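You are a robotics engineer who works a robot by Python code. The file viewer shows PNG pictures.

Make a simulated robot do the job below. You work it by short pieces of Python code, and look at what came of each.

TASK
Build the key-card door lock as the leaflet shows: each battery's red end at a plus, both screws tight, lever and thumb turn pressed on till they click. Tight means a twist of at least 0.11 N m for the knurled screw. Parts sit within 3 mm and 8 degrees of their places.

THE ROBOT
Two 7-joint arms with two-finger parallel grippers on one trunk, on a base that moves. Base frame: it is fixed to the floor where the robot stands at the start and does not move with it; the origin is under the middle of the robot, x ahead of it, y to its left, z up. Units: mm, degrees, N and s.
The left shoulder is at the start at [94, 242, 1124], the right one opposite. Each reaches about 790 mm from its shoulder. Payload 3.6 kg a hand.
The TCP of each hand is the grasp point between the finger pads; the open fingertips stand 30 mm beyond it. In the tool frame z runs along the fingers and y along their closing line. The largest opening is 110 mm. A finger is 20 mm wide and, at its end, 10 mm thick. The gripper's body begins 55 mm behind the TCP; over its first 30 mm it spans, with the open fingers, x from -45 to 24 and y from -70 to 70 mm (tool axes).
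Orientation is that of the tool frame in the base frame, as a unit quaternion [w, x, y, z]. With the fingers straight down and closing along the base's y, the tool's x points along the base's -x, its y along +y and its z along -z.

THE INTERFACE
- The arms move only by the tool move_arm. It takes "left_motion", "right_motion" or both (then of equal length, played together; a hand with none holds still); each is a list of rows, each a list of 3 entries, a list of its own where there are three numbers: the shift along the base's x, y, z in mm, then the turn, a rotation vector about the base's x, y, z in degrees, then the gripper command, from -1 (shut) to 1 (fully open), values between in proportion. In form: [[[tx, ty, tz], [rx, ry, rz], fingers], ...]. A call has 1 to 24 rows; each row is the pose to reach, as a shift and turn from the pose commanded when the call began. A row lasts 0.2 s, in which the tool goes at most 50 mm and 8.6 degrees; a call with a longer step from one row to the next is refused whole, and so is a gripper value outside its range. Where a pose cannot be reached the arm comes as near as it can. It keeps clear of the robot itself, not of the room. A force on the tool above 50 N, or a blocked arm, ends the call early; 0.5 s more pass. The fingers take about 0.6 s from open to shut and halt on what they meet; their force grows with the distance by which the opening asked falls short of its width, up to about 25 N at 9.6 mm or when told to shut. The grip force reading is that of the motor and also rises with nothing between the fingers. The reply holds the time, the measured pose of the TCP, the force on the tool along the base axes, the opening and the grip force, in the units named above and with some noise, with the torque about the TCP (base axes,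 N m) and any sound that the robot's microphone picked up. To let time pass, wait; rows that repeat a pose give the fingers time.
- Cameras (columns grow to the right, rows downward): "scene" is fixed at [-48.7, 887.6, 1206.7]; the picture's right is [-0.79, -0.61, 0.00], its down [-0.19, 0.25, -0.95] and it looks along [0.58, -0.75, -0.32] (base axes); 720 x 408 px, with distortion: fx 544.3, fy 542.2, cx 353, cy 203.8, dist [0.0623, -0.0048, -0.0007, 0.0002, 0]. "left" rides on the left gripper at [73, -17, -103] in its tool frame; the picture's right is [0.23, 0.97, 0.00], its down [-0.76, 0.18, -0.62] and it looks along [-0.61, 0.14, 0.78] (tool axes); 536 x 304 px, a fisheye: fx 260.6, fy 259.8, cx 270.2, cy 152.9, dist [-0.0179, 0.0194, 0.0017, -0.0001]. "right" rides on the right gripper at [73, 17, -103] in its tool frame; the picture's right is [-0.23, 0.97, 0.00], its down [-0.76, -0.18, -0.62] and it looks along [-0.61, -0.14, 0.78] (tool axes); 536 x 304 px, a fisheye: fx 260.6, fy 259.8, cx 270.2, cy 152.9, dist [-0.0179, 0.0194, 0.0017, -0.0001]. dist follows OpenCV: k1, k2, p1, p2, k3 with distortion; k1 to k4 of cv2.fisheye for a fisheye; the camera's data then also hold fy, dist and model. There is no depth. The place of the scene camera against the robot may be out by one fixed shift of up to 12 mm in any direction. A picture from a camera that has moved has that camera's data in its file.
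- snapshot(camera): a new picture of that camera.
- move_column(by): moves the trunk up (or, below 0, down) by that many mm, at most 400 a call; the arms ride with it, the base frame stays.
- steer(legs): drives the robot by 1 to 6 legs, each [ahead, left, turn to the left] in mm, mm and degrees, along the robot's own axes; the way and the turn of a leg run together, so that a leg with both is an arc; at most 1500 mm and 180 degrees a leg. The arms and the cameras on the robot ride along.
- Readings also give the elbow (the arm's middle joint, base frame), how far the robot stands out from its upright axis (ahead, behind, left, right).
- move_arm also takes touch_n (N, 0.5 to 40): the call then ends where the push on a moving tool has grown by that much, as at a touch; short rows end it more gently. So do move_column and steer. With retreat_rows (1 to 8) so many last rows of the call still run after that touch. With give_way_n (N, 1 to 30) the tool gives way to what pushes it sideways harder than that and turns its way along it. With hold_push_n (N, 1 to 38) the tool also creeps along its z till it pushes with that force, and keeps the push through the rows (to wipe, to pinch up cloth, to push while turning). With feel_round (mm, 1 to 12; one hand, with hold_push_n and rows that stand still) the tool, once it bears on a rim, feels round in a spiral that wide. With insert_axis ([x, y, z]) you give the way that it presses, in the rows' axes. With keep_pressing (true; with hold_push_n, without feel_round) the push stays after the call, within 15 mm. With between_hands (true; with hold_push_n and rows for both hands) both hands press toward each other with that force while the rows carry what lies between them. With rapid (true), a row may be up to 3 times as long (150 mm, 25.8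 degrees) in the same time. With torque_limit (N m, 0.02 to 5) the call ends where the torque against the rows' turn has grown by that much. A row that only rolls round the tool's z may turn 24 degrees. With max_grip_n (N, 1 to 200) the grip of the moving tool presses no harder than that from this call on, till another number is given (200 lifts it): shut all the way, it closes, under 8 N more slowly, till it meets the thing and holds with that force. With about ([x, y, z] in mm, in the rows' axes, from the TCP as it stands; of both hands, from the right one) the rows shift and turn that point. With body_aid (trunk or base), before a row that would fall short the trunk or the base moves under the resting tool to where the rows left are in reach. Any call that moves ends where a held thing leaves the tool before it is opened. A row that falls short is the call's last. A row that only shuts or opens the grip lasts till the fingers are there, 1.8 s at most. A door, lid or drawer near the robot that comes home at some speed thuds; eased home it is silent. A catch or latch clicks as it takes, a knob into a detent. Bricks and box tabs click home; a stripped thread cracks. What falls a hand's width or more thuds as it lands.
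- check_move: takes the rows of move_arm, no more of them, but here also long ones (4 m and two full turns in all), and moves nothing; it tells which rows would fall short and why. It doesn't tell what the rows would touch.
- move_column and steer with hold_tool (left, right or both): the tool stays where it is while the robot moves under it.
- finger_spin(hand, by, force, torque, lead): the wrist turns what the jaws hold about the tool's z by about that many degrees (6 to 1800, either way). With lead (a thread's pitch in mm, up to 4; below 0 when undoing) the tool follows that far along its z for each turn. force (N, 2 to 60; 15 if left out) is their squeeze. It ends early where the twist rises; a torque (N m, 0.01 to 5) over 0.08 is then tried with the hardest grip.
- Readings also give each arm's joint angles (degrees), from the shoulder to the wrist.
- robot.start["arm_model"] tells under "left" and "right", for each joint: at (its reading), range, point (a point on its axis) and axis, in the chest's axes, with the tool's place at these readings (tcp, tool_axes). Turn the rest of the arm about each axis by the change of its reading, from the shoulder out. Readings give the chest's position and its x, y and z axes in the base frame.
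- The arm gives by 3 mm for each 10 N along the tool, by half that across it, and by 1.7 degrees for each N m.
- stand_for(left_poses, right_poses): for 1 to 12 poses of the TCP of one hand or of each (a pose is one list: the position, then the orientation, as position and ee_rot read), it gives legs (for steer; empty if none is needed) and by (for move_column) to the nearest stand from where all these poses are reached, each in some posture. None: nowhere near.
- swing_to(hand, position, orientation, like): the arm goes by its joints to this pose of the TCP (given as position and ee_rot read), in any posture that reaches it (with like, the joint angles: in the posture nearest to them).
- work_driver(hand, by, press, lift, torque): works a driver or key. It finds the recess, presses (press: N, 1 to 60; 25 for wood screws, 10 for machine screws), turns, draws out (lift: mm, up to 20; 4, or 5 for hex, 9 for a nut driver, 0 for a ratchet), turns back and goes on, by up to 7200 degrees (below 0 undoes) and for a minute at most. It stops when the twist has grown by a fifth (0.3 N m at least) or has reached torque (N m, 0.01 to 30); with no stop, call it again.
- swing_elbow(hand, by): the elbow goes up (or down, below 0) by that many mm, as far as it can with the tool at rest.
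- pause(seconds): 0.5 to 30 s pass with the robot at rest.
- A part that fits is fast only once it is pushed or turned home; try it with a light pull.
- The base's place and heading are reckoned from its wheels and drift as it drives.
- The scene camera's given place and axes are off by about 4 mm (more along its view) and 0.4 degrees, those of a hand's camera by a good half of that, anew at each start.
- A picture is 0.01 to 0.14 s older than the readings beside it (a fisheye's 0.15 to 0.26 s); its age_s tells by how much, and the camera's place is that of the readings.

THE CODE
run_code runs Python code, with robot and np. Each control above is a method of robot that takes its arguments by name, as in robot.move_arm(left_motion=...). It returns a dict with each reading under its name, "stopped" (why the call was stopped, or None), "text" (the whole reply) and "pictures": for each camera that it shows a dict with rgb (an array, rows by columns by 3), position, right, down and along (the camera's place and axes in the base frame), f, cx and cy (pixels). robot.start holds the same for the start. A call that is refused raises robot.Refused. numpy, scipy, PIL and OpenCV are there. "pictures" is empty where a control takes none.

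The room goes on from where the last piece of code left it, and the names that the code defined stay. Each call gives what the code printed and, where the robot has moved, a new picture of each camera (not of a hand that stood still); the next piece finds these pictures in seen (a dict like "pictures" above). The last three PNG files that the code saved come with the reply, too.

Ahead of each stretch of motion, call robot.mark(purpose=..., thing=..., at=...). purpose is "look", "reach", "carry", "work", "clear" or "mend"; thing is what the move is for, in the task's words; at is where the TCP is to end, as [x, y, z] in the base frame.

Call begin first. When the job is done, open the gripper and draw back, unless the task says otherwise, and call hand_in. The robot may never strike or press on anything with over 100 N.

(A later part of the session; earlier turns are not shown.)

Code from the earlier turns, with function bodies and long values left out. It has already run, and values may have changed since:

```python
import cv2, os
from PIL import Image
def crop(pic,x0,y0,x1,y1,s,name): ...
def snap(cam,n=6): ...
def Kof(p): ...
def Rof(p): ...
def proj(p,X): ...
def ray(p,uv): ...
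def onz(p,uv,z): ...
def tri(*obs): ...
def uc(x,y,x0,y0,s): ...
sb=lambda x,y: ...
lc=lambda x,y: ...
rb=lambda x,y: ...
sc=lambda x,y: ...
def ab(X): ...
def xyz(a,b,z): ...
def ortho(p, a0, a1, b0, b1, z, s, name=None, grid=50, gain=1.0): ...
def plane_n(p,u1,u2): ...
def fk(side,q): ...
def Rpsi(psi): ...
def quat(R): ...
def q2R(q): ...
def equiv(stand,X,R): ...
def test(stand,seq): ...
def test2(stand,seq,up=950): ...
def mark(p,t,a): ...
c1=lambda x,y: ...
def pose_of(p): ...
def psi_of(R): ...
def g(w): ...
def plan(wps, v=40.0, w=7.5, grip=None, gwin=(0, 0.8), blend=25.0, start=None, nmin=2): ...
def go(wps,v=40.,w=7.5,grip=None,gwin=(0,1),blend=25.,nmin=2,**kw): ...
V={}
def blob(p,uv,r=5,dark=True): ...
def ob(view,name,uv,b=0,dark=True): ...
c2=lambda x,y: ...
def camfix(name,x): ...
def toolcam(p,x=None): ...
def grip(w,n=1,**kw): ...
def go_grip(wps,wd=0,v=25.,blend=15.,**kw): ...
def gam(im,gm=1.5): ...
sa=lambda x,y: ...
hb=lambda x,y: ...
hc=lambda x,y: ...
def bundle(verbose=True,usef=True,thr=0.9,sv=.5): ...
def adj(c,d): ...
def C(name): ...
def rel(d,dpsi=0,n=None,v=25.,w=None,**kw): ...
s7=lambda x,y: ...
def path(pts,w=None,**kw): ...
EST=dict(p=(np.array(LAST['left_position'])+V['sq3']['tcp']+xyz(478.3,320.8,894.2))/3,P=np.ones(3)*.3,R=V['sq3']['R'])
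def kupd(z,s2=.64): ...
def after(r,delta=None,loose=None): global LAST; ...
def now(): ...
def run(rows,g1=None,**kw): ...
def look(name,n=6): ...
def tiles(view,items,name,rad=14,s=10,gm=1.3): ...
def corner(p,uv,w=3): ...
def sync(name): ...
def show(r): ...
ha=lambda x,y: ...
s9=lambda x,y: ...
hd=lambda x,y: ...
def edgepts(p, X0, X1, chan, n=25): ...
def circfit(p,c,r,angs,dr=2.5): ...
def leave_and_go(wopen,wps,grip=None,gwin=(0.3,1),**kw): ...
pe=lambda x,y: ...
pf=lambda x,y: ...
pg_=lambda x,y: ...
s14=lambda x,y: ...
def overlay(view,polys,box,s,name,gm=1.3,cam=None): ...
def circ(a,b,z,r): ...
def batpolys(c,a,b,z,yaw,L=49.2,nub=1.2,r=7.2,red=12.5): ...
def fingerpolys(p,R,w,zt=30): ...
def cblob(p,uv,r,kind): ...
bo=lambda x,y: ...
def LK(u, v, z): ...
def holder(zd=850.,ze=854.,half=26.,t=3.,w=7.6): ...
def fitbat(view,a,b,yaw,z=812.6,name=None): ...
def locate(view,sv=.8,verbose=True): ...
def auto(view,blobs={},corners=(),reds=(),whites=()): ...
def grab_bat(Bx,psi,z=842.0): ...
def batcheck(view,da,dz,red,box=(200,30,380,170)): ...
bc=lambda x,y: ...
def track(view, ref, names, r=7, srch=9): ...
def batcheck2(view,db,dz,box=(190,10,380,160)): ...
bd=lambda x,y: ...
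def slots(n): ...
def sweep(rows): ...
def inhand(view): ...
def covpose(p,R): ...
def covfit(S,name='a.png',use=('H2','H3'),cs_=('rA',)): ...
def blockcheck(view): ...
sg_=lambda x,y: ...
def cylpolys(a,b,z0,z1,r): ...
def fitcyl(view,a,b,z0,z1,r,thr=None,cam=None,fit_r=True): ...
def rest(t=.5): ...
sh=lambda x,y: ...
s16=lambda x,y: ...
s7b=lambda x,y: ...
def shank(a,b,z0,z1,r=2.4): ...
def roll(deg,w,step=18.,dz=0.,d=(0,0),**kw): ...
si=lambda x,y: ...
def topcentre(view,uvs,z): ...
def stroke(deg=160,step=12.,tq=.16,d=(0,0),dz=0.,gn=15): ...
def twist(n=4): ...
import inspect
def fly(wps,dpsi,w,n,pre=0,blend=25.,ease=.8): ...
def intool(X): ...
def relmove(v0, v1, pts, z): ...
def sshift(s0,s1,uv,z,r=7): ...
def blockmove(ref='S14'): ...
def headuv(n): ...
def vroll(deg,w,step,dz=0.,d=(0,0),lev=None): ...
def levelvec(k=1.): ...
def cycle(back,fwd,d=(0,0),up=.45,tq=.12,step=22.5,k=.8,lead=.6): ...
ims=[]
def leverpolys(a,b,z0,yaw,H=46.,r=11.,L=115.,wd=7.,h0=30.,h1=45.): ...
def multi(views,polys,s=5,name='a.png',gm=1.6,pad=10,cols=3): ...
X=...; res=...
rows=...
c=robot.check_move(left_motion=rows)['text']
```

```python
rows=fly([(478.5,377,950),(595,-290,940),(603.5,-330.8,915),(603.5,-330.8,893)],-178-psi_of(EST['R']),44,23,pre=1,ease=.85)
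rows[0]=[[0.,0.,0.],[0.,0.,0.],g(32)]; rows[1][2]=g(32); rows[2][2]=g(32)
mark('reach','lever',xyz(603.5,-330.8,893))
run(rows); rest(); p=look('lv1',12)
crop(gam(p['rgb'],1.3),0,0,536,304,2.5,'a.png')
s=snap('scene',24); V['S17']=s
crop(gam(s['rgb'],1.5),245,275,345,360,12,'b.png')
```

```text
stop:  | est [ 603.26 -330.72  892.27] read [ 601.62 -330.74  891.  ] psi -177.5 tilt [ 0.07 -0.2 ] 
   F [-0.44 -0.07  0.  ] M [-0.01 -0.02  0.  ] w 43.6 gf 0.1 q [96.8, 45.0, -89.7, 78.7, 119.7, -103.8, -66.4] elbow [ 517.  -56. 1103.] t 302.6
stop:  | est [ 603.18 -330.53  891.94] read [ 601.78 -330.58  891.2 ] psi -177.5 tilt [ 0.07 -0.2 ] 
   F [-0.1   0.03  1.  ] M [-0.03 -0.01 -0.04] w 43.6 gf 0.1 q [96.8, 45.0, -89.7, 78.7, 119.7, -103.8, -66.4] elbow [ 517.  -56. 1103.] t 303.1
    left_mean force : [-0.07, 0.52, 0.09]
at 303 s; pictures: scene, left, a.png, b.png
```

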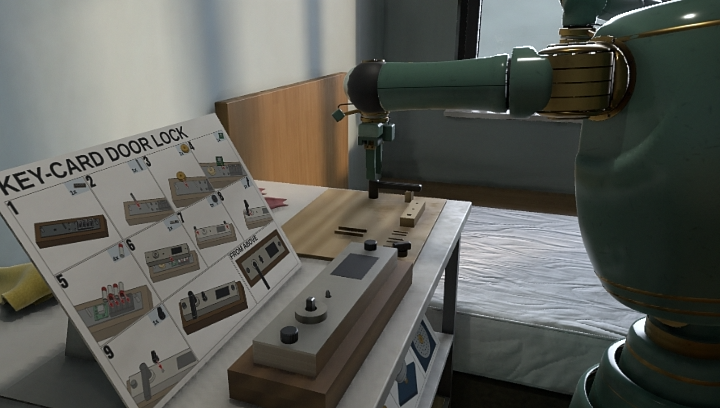

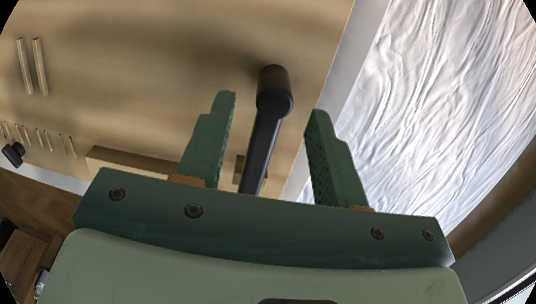

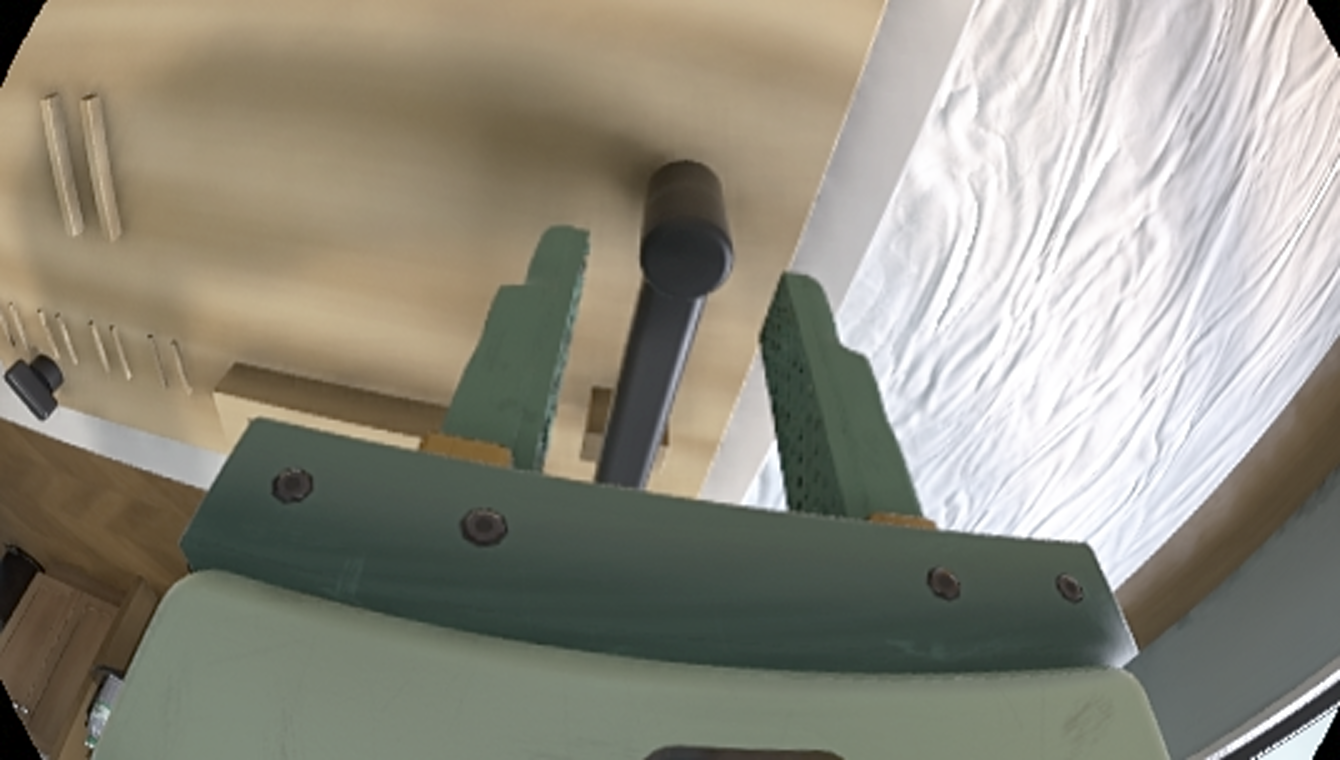

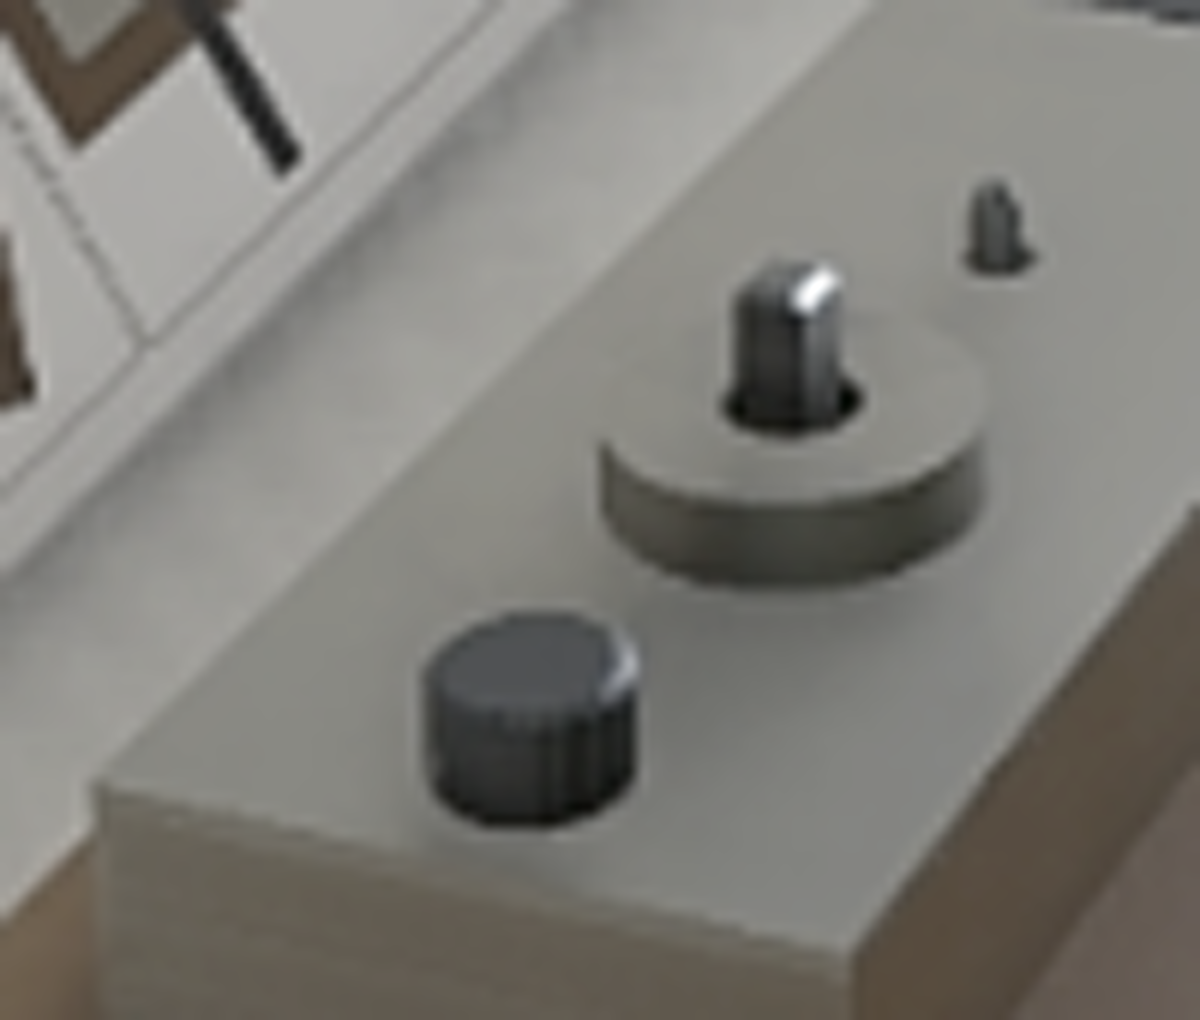

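```python
x=fitcyl('lv1',603.5,-331,805.5,849,11); print(x,intool((x[0],x[1],849)))
multi(['lv1'],leverpolys(x[0],x[1],805.5,2,H=44,h0=28,h1=42),cols=1,name='a.png')
def sqpolys(a,b,z0,z1,yaw,h=4.):
    c,s_=np.cos(np.radians(yaw)),np.sin(np.radians(yaw))
    return [[(a+u*h*c-v*h*s_,b+u*h*s_+v*h*c,z) for u,v in ((1,1),(1,-1),(-1,-1),(-1,1),(1,1))] for z in (z0,z1)]
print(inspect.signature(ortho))
ims=[]
for n in ['s2d','s2f','s2g','cyA']:
    c=C(n); c=dict(c); c['rgb']=V[n]['rgb']
    im=ortho(c,463,491,307,335,891,18,None,4); cv2.putText(im,n,(30,40),0,.7,(255,0,0),2); ims.append(im)
Image.fromarray(np.vstack([np.hstack(ims[:2]),np.hstack(ims[2:])])).save('b.png')
```

```text
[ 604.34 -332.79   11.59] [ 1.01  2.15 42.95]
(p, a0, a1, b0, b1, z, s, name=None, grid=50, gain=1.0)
at 303 s; pictures: a.png, b.png
```

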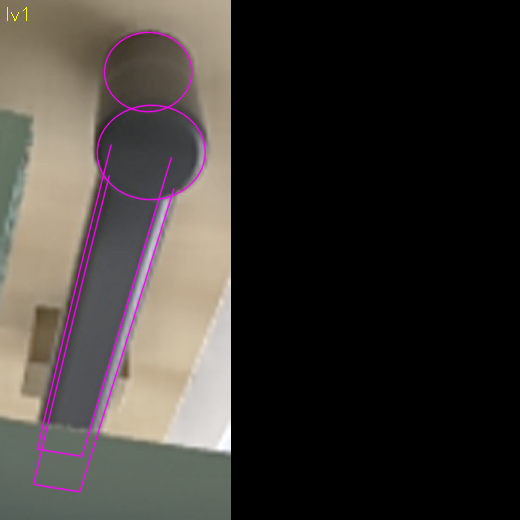

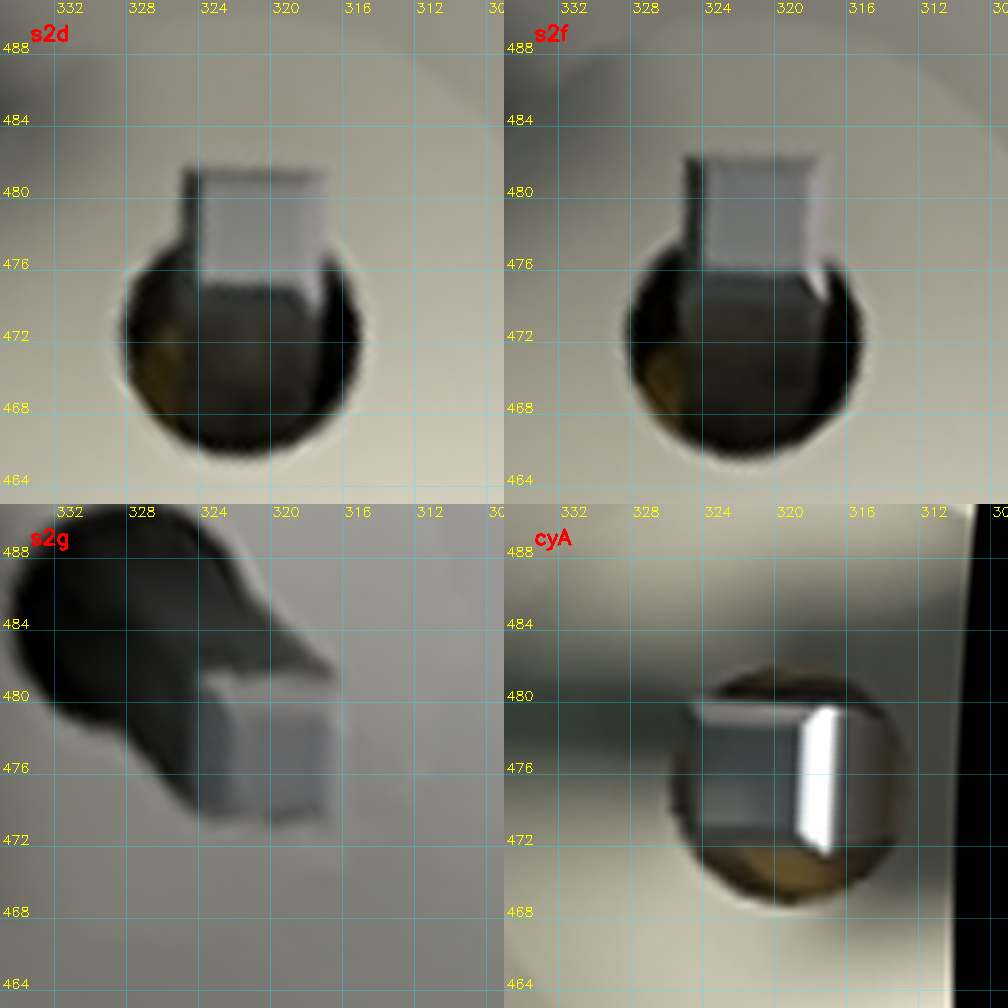

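```python
mark('reach','lever',xyz(604.2,-332.4,850))
go([(604.0,-332.4,880,-177.6),(604.0,-332.4,850,-177.6)],v=16,blend=8)
p=look('lv2',12)
x=fitcyl('lv2',604.3,-332.7,805.5,849.5,11.3); print(x,intool((x[0],x[1],849.5)))
multi(['lv1','lv2'],leverpolys(x[0],x[1],805.5,2.4,H=44,h0=28,h1=42,r=x[2],wd=7.5),cols=2,name='a.png')
c=dict(C('lv1')); c['rgb']=gam(V['lv1']['rgb'],1.6); ortho(c,490,625,-360,-310,846,8,'b.png',10)
```

```text
stop:  | est [ 603.7  -331.95  850.31] read [ 602.8  -331.01  849.7 ] psi -178.1 tilt [0.09 0.03] 
   F [-0.38  0.12 -0.2 ] M [ 0.01  0.01 -0.02] w 43.6 gf 0.0 q [93.5, 43.9, -91.6, 76.8, 115.5, -97.7, -70.2] elbow [ 513.  -59. 1085.] t 304.4
[ 605.95 -331.45   11.01] [ 2.26 -0.43  0.81]
at 304 s; pictures: scene, left, a.png, b.png
```

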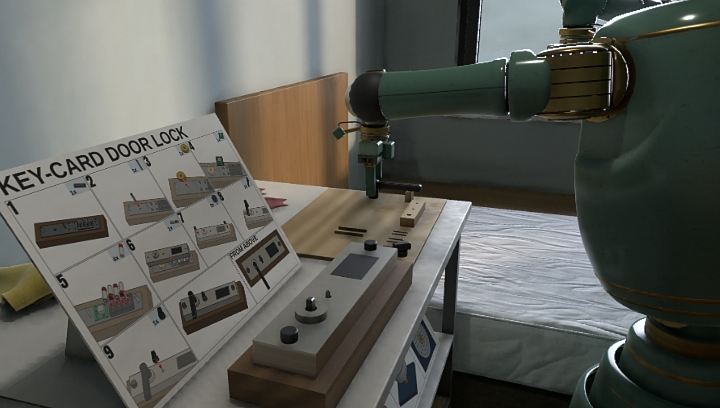

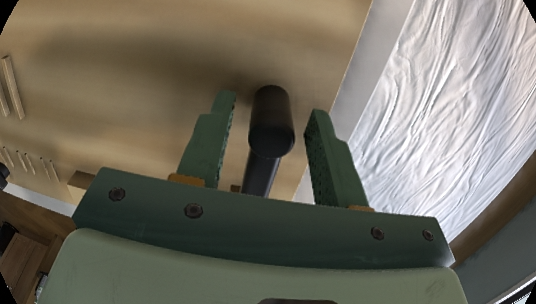

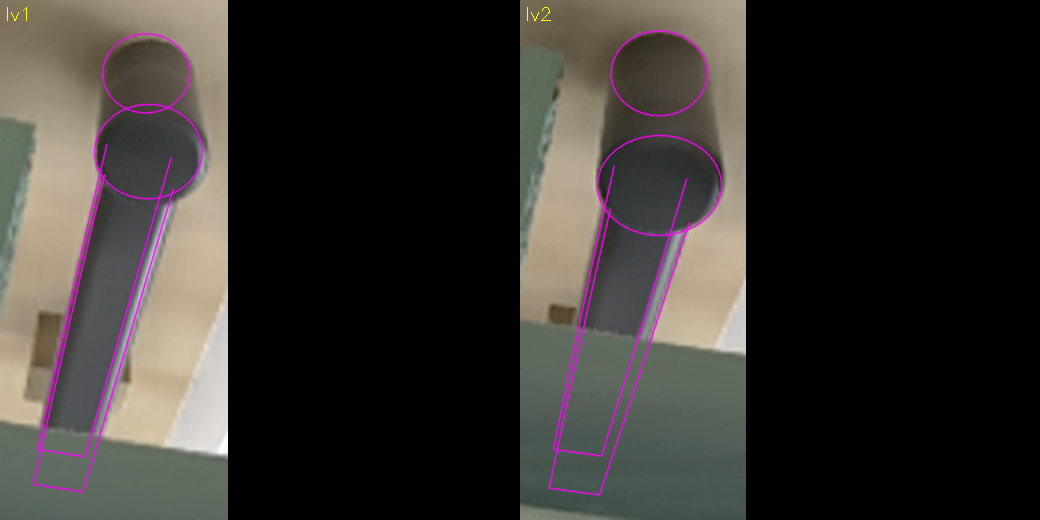

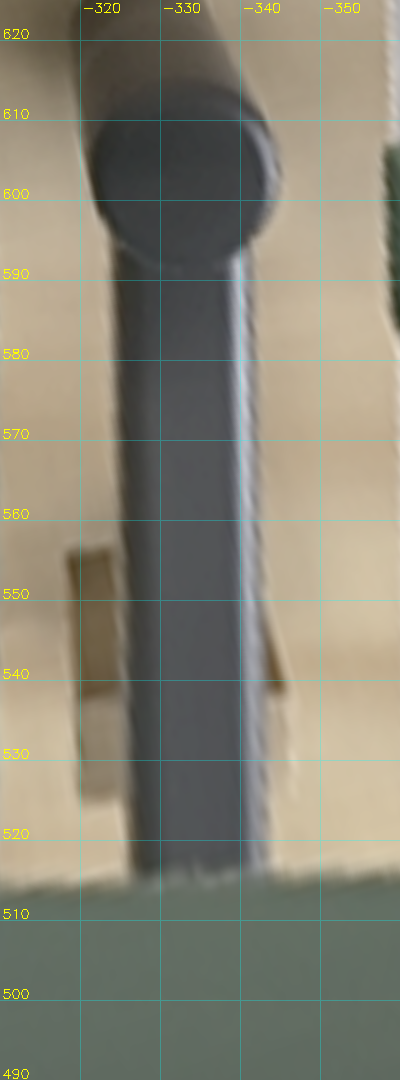

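```python
d=[float(x) for x in xyz(1.3,.5,0)]
run([[d,[0,0,0],g(30)],[d,[0,0,0],-1]])
p=look('lv3',10)
x=fitcyl('lv3',605.3,-331.7,805.5,849.5,11); print(x,intool((x[0],x[1],849.5)))
multi(['lv2','lv3'],leverpolys(x[0],x[1],805.5,1.9,H=44,h0=28,h1=42,r=x[2],wd=8),cols=2,name='a.png')
e=ab(EST['p']); R0=EST['R']
rows,_=plan([(e[0],e[1],890,R0),(510,20,962,-180),(475.5,305,965,-181.5),(475.5,321.5,958,-181.5),(475.5,321.5,948,-181.5)],v=44,blend=12,start=(EST['p']+[0,0,20],R0))
rows=[[[0,0,6.],[0,0,0],-1],[[0,0,20.],[0,0,0],-1]]+[[[r[0][0],r[0][1],r[0][2]+20],r[1],-1] for r in rows]
l=rows[-1]; rows+=[[[l[0][0],l[0][1],l[0][2]-dz],l[1],-1] for dz in (3.5,5)]
print(len(rows),rows[-1],robot.check_move(left_motion=rows[:24])['text'])
```

```text
stop:  | est [ 605.05 -331.98  850.6 ] read [ 605.46 -332.89  851.3 ] psi -178.0 tilt [0.09 0.01] 
   F [ 0.71 -0.75  0.4 ] M [0.01 0.01 0.03] w 23.3 gf 25.0 q [93.6, 43.8, -91.5, 76.3, 115.6, -97.8, -70.5] elbow [ 516.  -61. 1086.] t 305.1
[ 605.88 -332.15   11.21] [0.81 0.2  1.1 ]
22 [[-319.0414403556106, 584.8350522365934, 92.40105470813808], [-0.03758481109156308, 0.08759356428509088, -3.525652537189288], -1] every row is in reach
at 305 s; pictures: scene, left, a.png
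```

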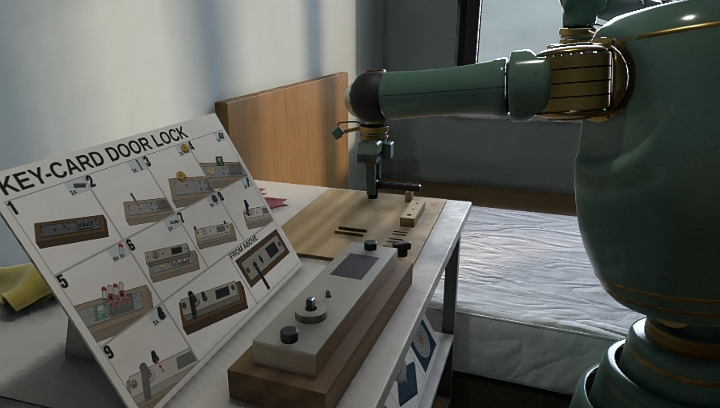

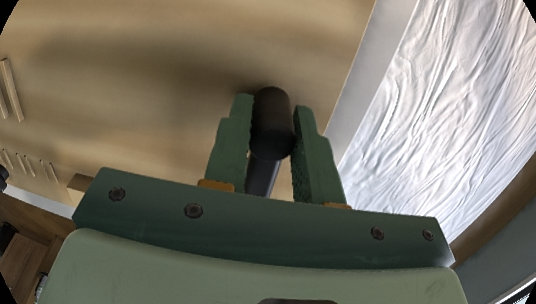

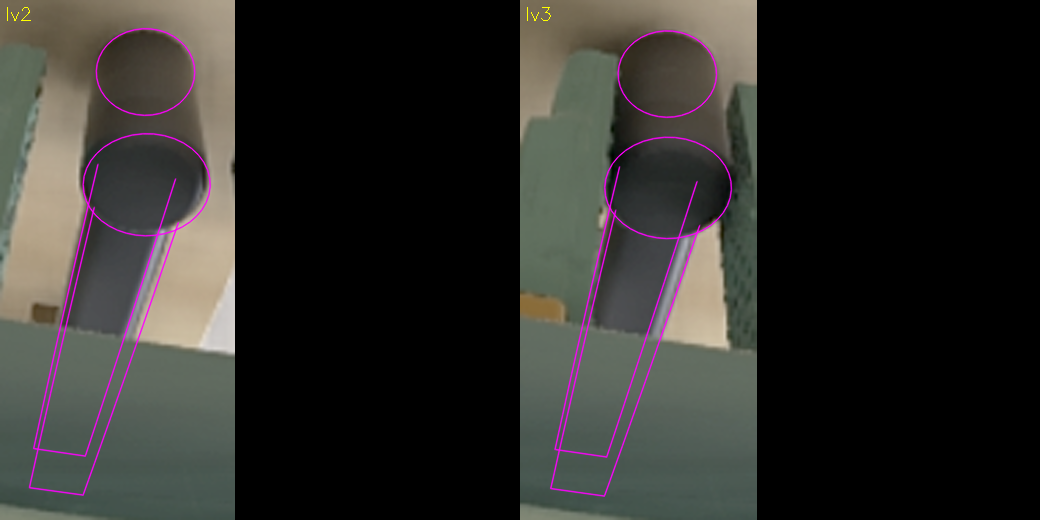

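```python
mark('carry','lever',xyz(475.5,321.5,943))
run(rows); rest(); p=look('lv4',8); s=snap('scene',12); V['S18']=s
Image.fromarray(np.hstack([cv2.resize(gam(V[n]['rgb'],1.6)[50:210,215:335],None,fx=6,fy=6,interpolation=cv2.INTER_CUBIC) for n in ['lv3','lv4']])).save('a.png')
crop(gam(s['rgb'],1.6),270,235,420,350,9,'b.png')
```

```text
stop:  | est [475.61 320.96 943.35] read [474.94 321.06 943.8 ] psi -181.1 tilt [0.01 0.15] 
   F [ 0.54  0.04 -1.1 ] M [ 0.01 -0.04  0.  ] w 23.5 gf 25.1 q [120.2, 142.8, -84.7, 97.8, 129.6, -138.0, -131.4] elbow [ 200.  280. 1050.] t 309.8
stop:  | est [475.69 320.48 943.82] read [474.94 321.06 943.9 ] psi -181.1 tilt [0.01 0.15] 
   F [-0.38  0.12 -1.8 ] M [-0.02 -0.07 -0.02] w 23.5 gf 25.4 q [120.2, 142.7, -84.7, 97.8, 129.6, -138.0, -131.4] elbow [ 200.  280. 1050.] t 310.3
    left_mean force : [-0.1, -0.44, -1.86]
at 310 s; pictures: scene, left, a.png, b.png
```

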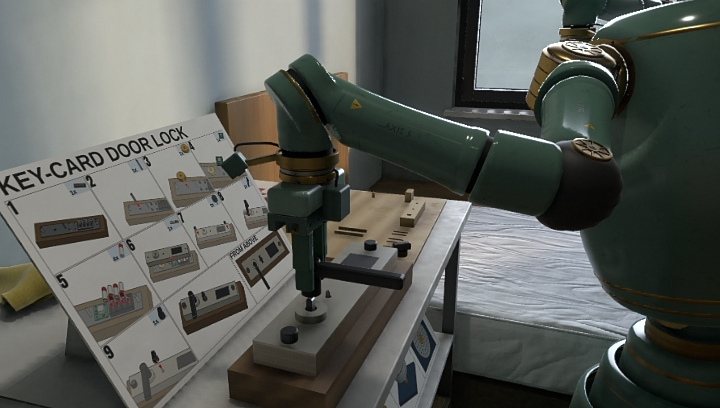

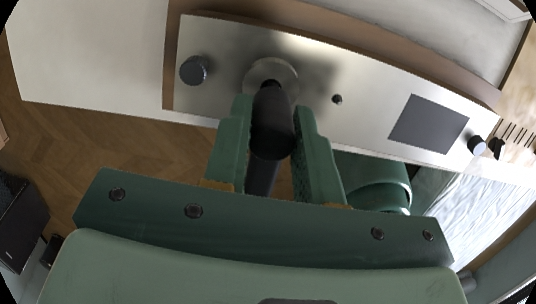

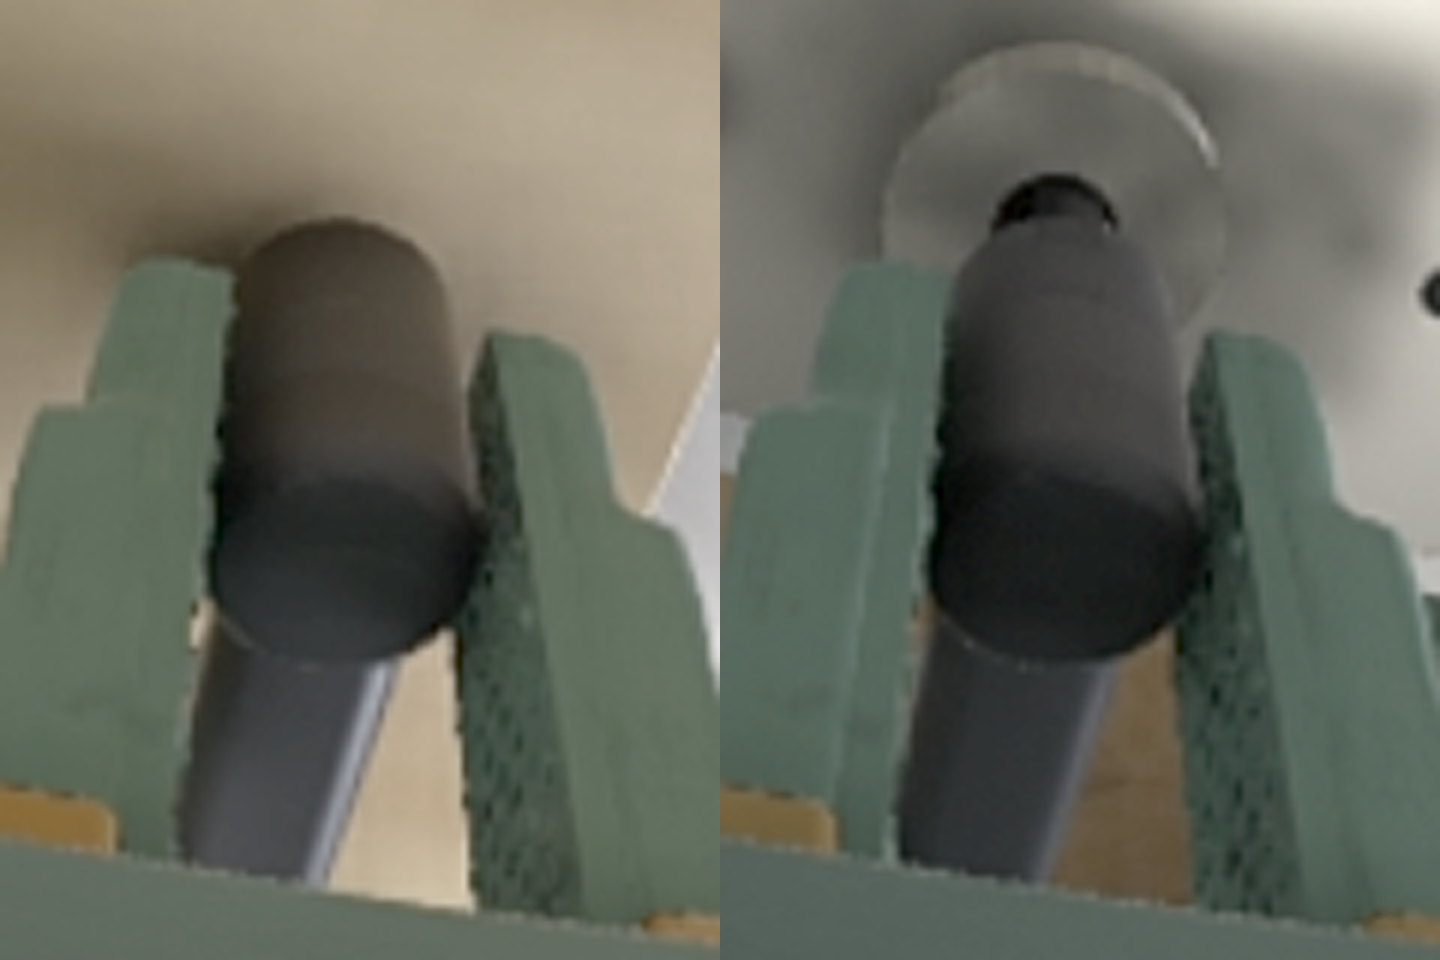

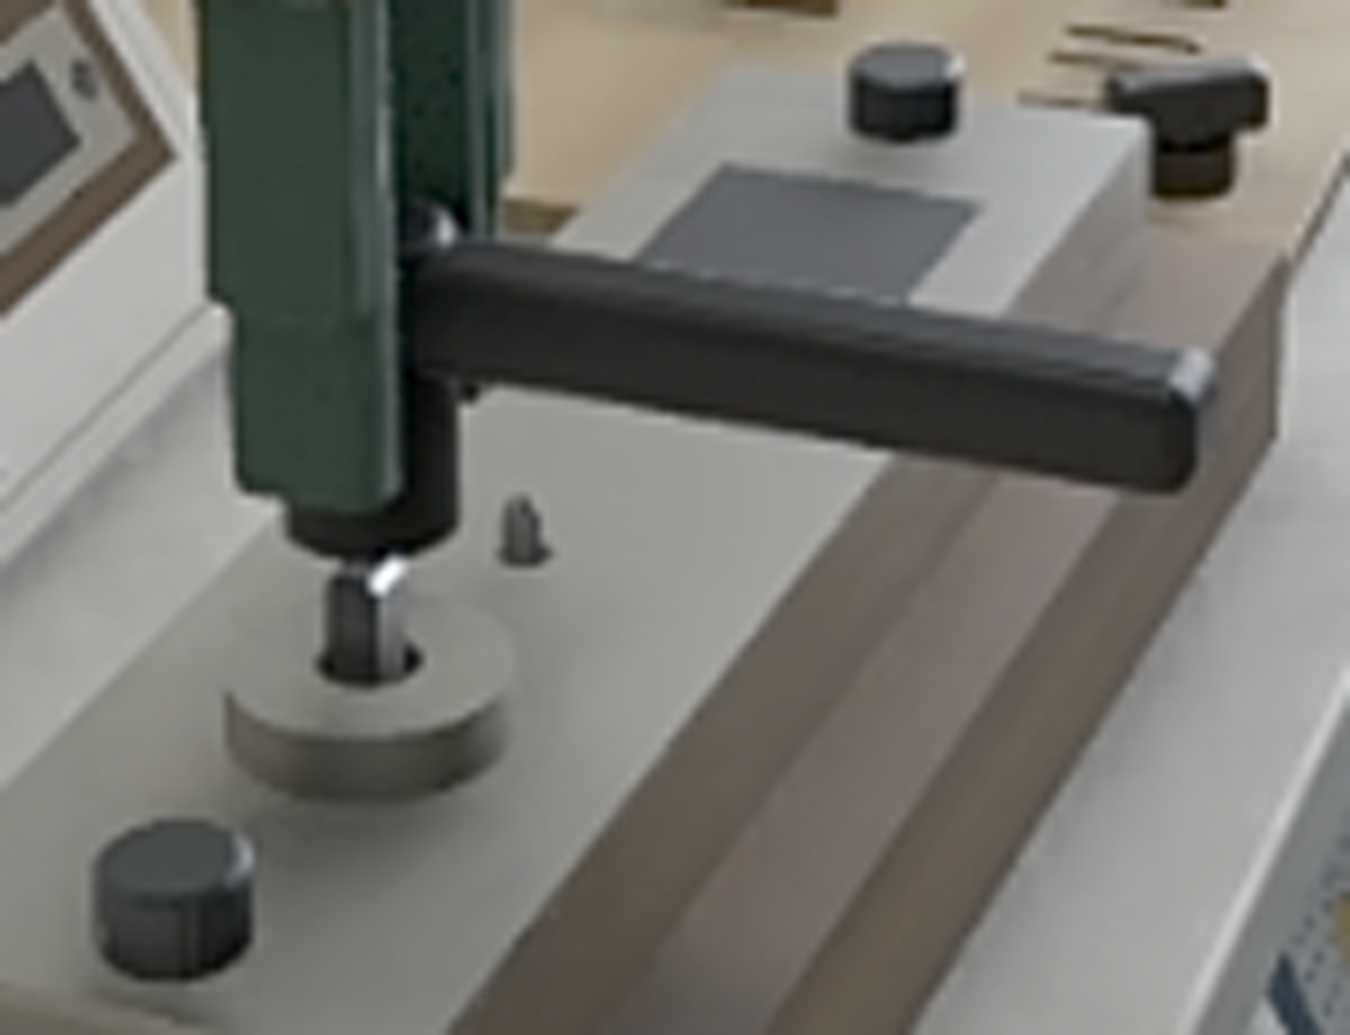

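```python
def edges(img,y,x0,x1):
    row=img['rgb'][y,x0:x1].astype(float).mean(1); return np.round(row).astype(int)
for y in (291,292,293): print(y,edges(V['S18'],y,298,325))
for y in (302,303,304): print(y,edges(V['S18'],y,298,325))
for y in (308,): print(y,edges(V['S18'],y,298,325))
print(proj(C('S'),[xyz(476.2,321.3,z) for z in (878.4,885,899)]))
x=fitcyl('lv4',476.2,321.3,868.4,878.4,21); print('rose',x,intool((x[0],x[1],878.4)))
uv=[(215+(992-720)/6-.5,50+226/6-.5),(215+(1118-720)/6-.5,50+226/6-.5),(215+(1055-720)/6-.5,50+173/6-.5)]
print([ab(onz(C('lv4'),u,878.4)) for u in uv])
hb=ab(EST['p']+EST['R']@np.array([.8,.2,45.1])); print('hub bottom',hb)
y=fitcyl('lv4',477,376.8,868.4,878.4,10); print('screw2',y)
overlay('lv4',cylpolys(x[0],x[1],868.4,878.4,x[2])+[circ(x[0],x[1],878.4,7.3),circ(*hb,11.3)],(235,50,310,115),13,'a.png',gm=1.6)
```

```text
291 [147 151 146  77  20  19  17  19  18  20  21  21  18  15   9   2   3   4   5   5   7   9  22  90 109 107 108]
292 [144 145 128  68  19  13  13  11  10   9  10   8   7   6   5   4   5   5   5   6   8   9  20  89 107 104 107]
293 [142 122 115  72  18  13  13  12  10  10   9   8   7   6   6   6   5   5   6   6   7   7  26 103 105 103 107]
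302 [98 98 96 96 92 90 91 88 39 19 22 22 20 16 81 79 78 80 84 86 89 92 95 95 93 90 89]
303 [98 96 96 93 90 89 91 90 38 20 23 23 20 18 75 74 74 85 88 89 90 92 94 97 98 98 95]
304 [95 94 94 93 91 89 91 90 37 20 25 24 23 19 66 67 68 86 89 89 90 92 94 95 98 98 99]
308 [94 95 94 92 91 87 80 31  6 14 12 12  9  8 37 39 42  3 19 89 97 95 97 98 99 99 99]
[[310.15 307.96]
 [309.97 303.13]
 [309.6  292.8 ]]
rose [476.78 320.87  19.84] [ 1.08 -0.24 65.42]
[array([475.87, 328.18, 878.4 ]), array([478.89, 313.97, 878.4 ]), array([483.92, 322.46, 878.4 ])]
hub bottom [476.49 320.38 898.72]
screw2 [478.57 376.8    9.83]
at 310 s; pictures: a.png
```

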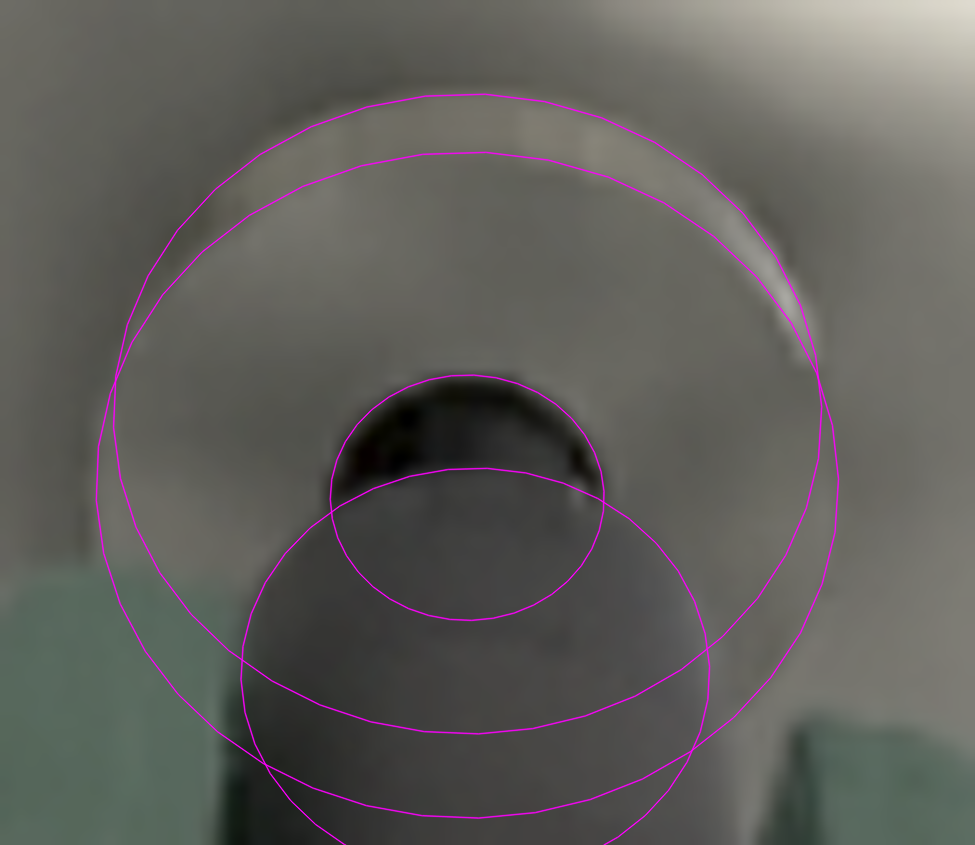

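```python
mark('carry','lever',xyz(476.7,321.1,924))
r=path([(.7,.4,-1.5)]+[(1.0,.55,-z) for z in (3.5,5,6.5,8,10,12,14,16,18,19.5,21,22)],touch_n=5)
p=look('lv5',8); s=snap('scene',12); V['S19']=s
crop(gam(p['rgb'],1.6),215,50,335,210,6,'a.png')
crop(gam(s['rgb'],1.6),270,235,420,350,9,'b.png')
```

```text
stop: stopped in row 13 (left hand): the force on the tool changed by as much as was asked; the commanded pose now l | est [476.03 321.26 923.16] read [474.22 321.08 923.5 ] psi -181.1 tilt [0.01 0.01] 
   F [-1.17 -5.08 -4.6 ] M [-0.08 -0.09 -0.01] w 23.5 gf 25.3 q [123.8, 143.3, -87.7, 97.2, 125.6, -136.7, -133.5] elbow [ 202.  275. 1036.] t 313.7
    heard : snap
at 314 s; pictures: scene, left, a.png, b.png
```

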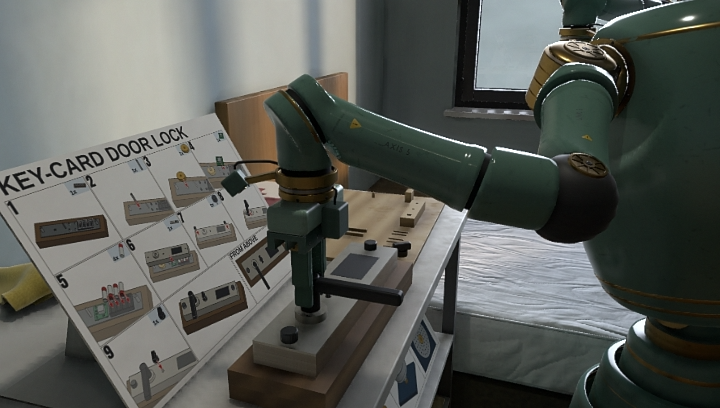

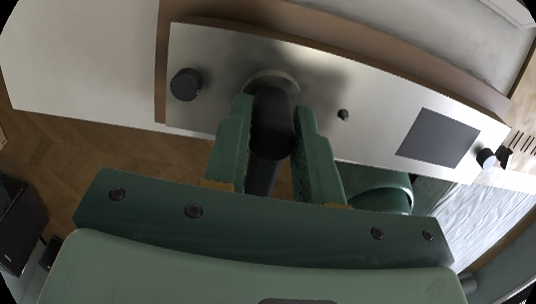

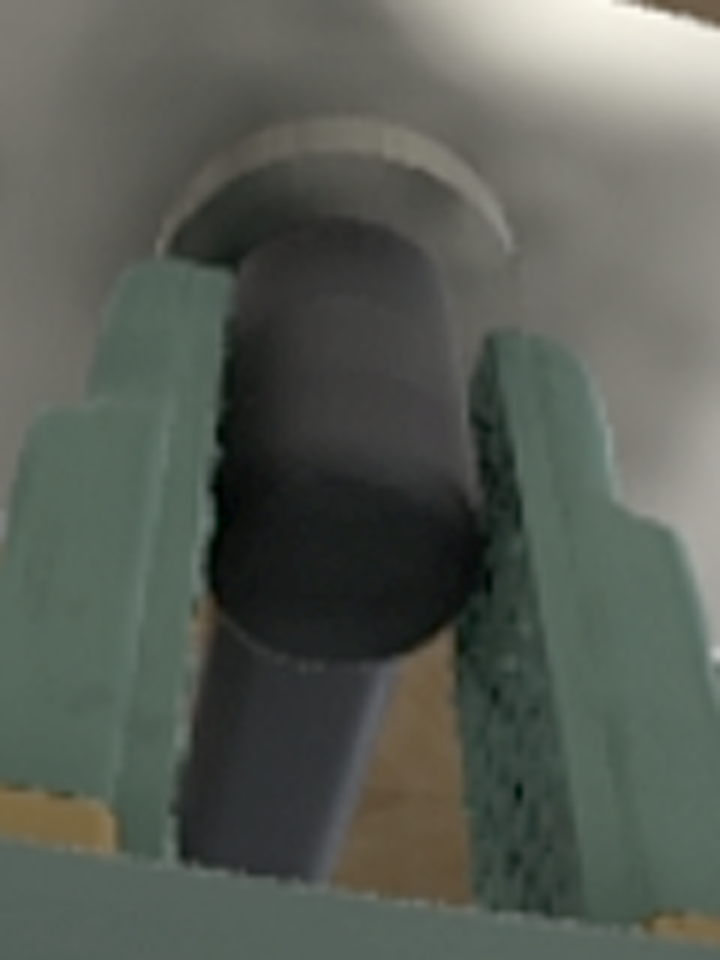

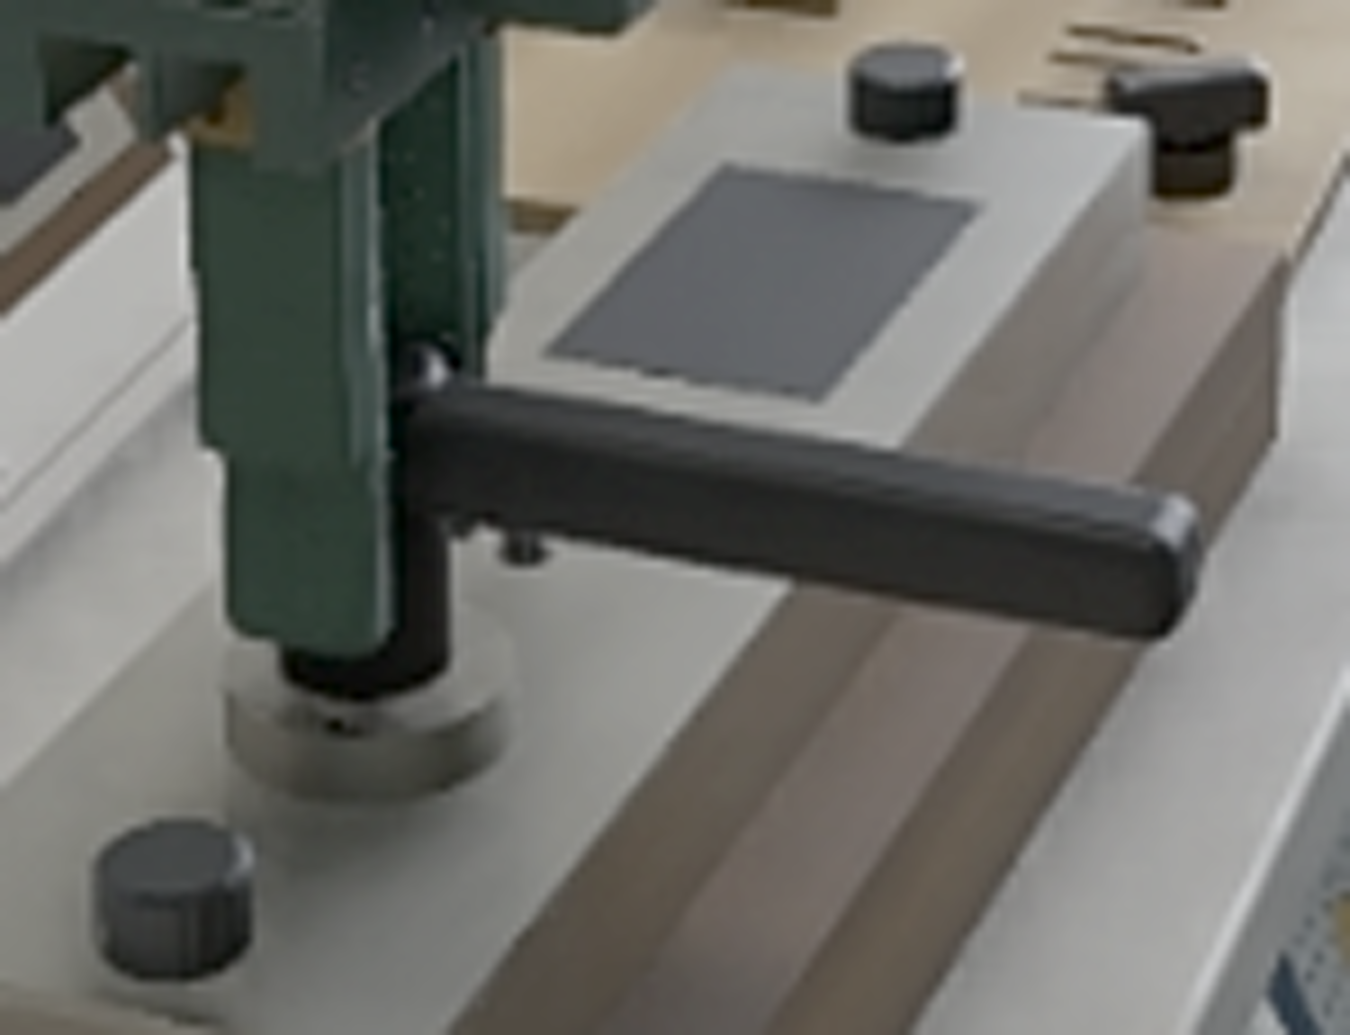

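```python
mark('work','lever',EST['p']+[0,0,1])
r=path([(-.1,-.5,.5),(-.1,-.6,1.0),(-.1,-.6,1.0),(-.1,-.6,1.0)])
# thumb turn: stored views
ims=[]
for n in ['s1d','s1i','b4c','sp2','s1k','t0','sp1','lv1','S17']:
    p,c=(V[n],C(n)) if not n.startswith('S') else (V[n],C('S'))
    u=proj(c,xyz(450,-25,820))[0]; im=cv2.getRectSubPix(gam(p['rgb'],1.7),(64,64),(float(round(u[0]))+.5,float(round(u[1]))+.5))
    im=cv2.resize(im,None,fx=7,fy=7,interpolation=cv2.INTER_CUBIC); cv2.putText(im,n+' %d %d'%(round(u[0])-31,round(u[1])-31),(5,20),0,.6,(255,255,0),1); ims.append(im)
Image.fromarray(np.vstack([np.hstack(ims[i:i+3]) for i in (0,3,6)])).save('a.png')
```

```text
stop:  | est [475.83 321.04 923.54] read [474.22 321.08 923.5 ] psi -181.1 tilt [0.01 0.02] 
   F [-0.9  -4.22 -4.2 ] M [-0.03 -0.09 -0.04] w 23.5 gf 25.0 q [123.8, 143.3, -87.7, 97.3, 125.6, -136.7, -133.5] elbow [ 199.  275. 1037.] t 314.5
    left_mean force : [0.6, -3.79, -4.24]
at 315 s; pictures: scene, a.png
```

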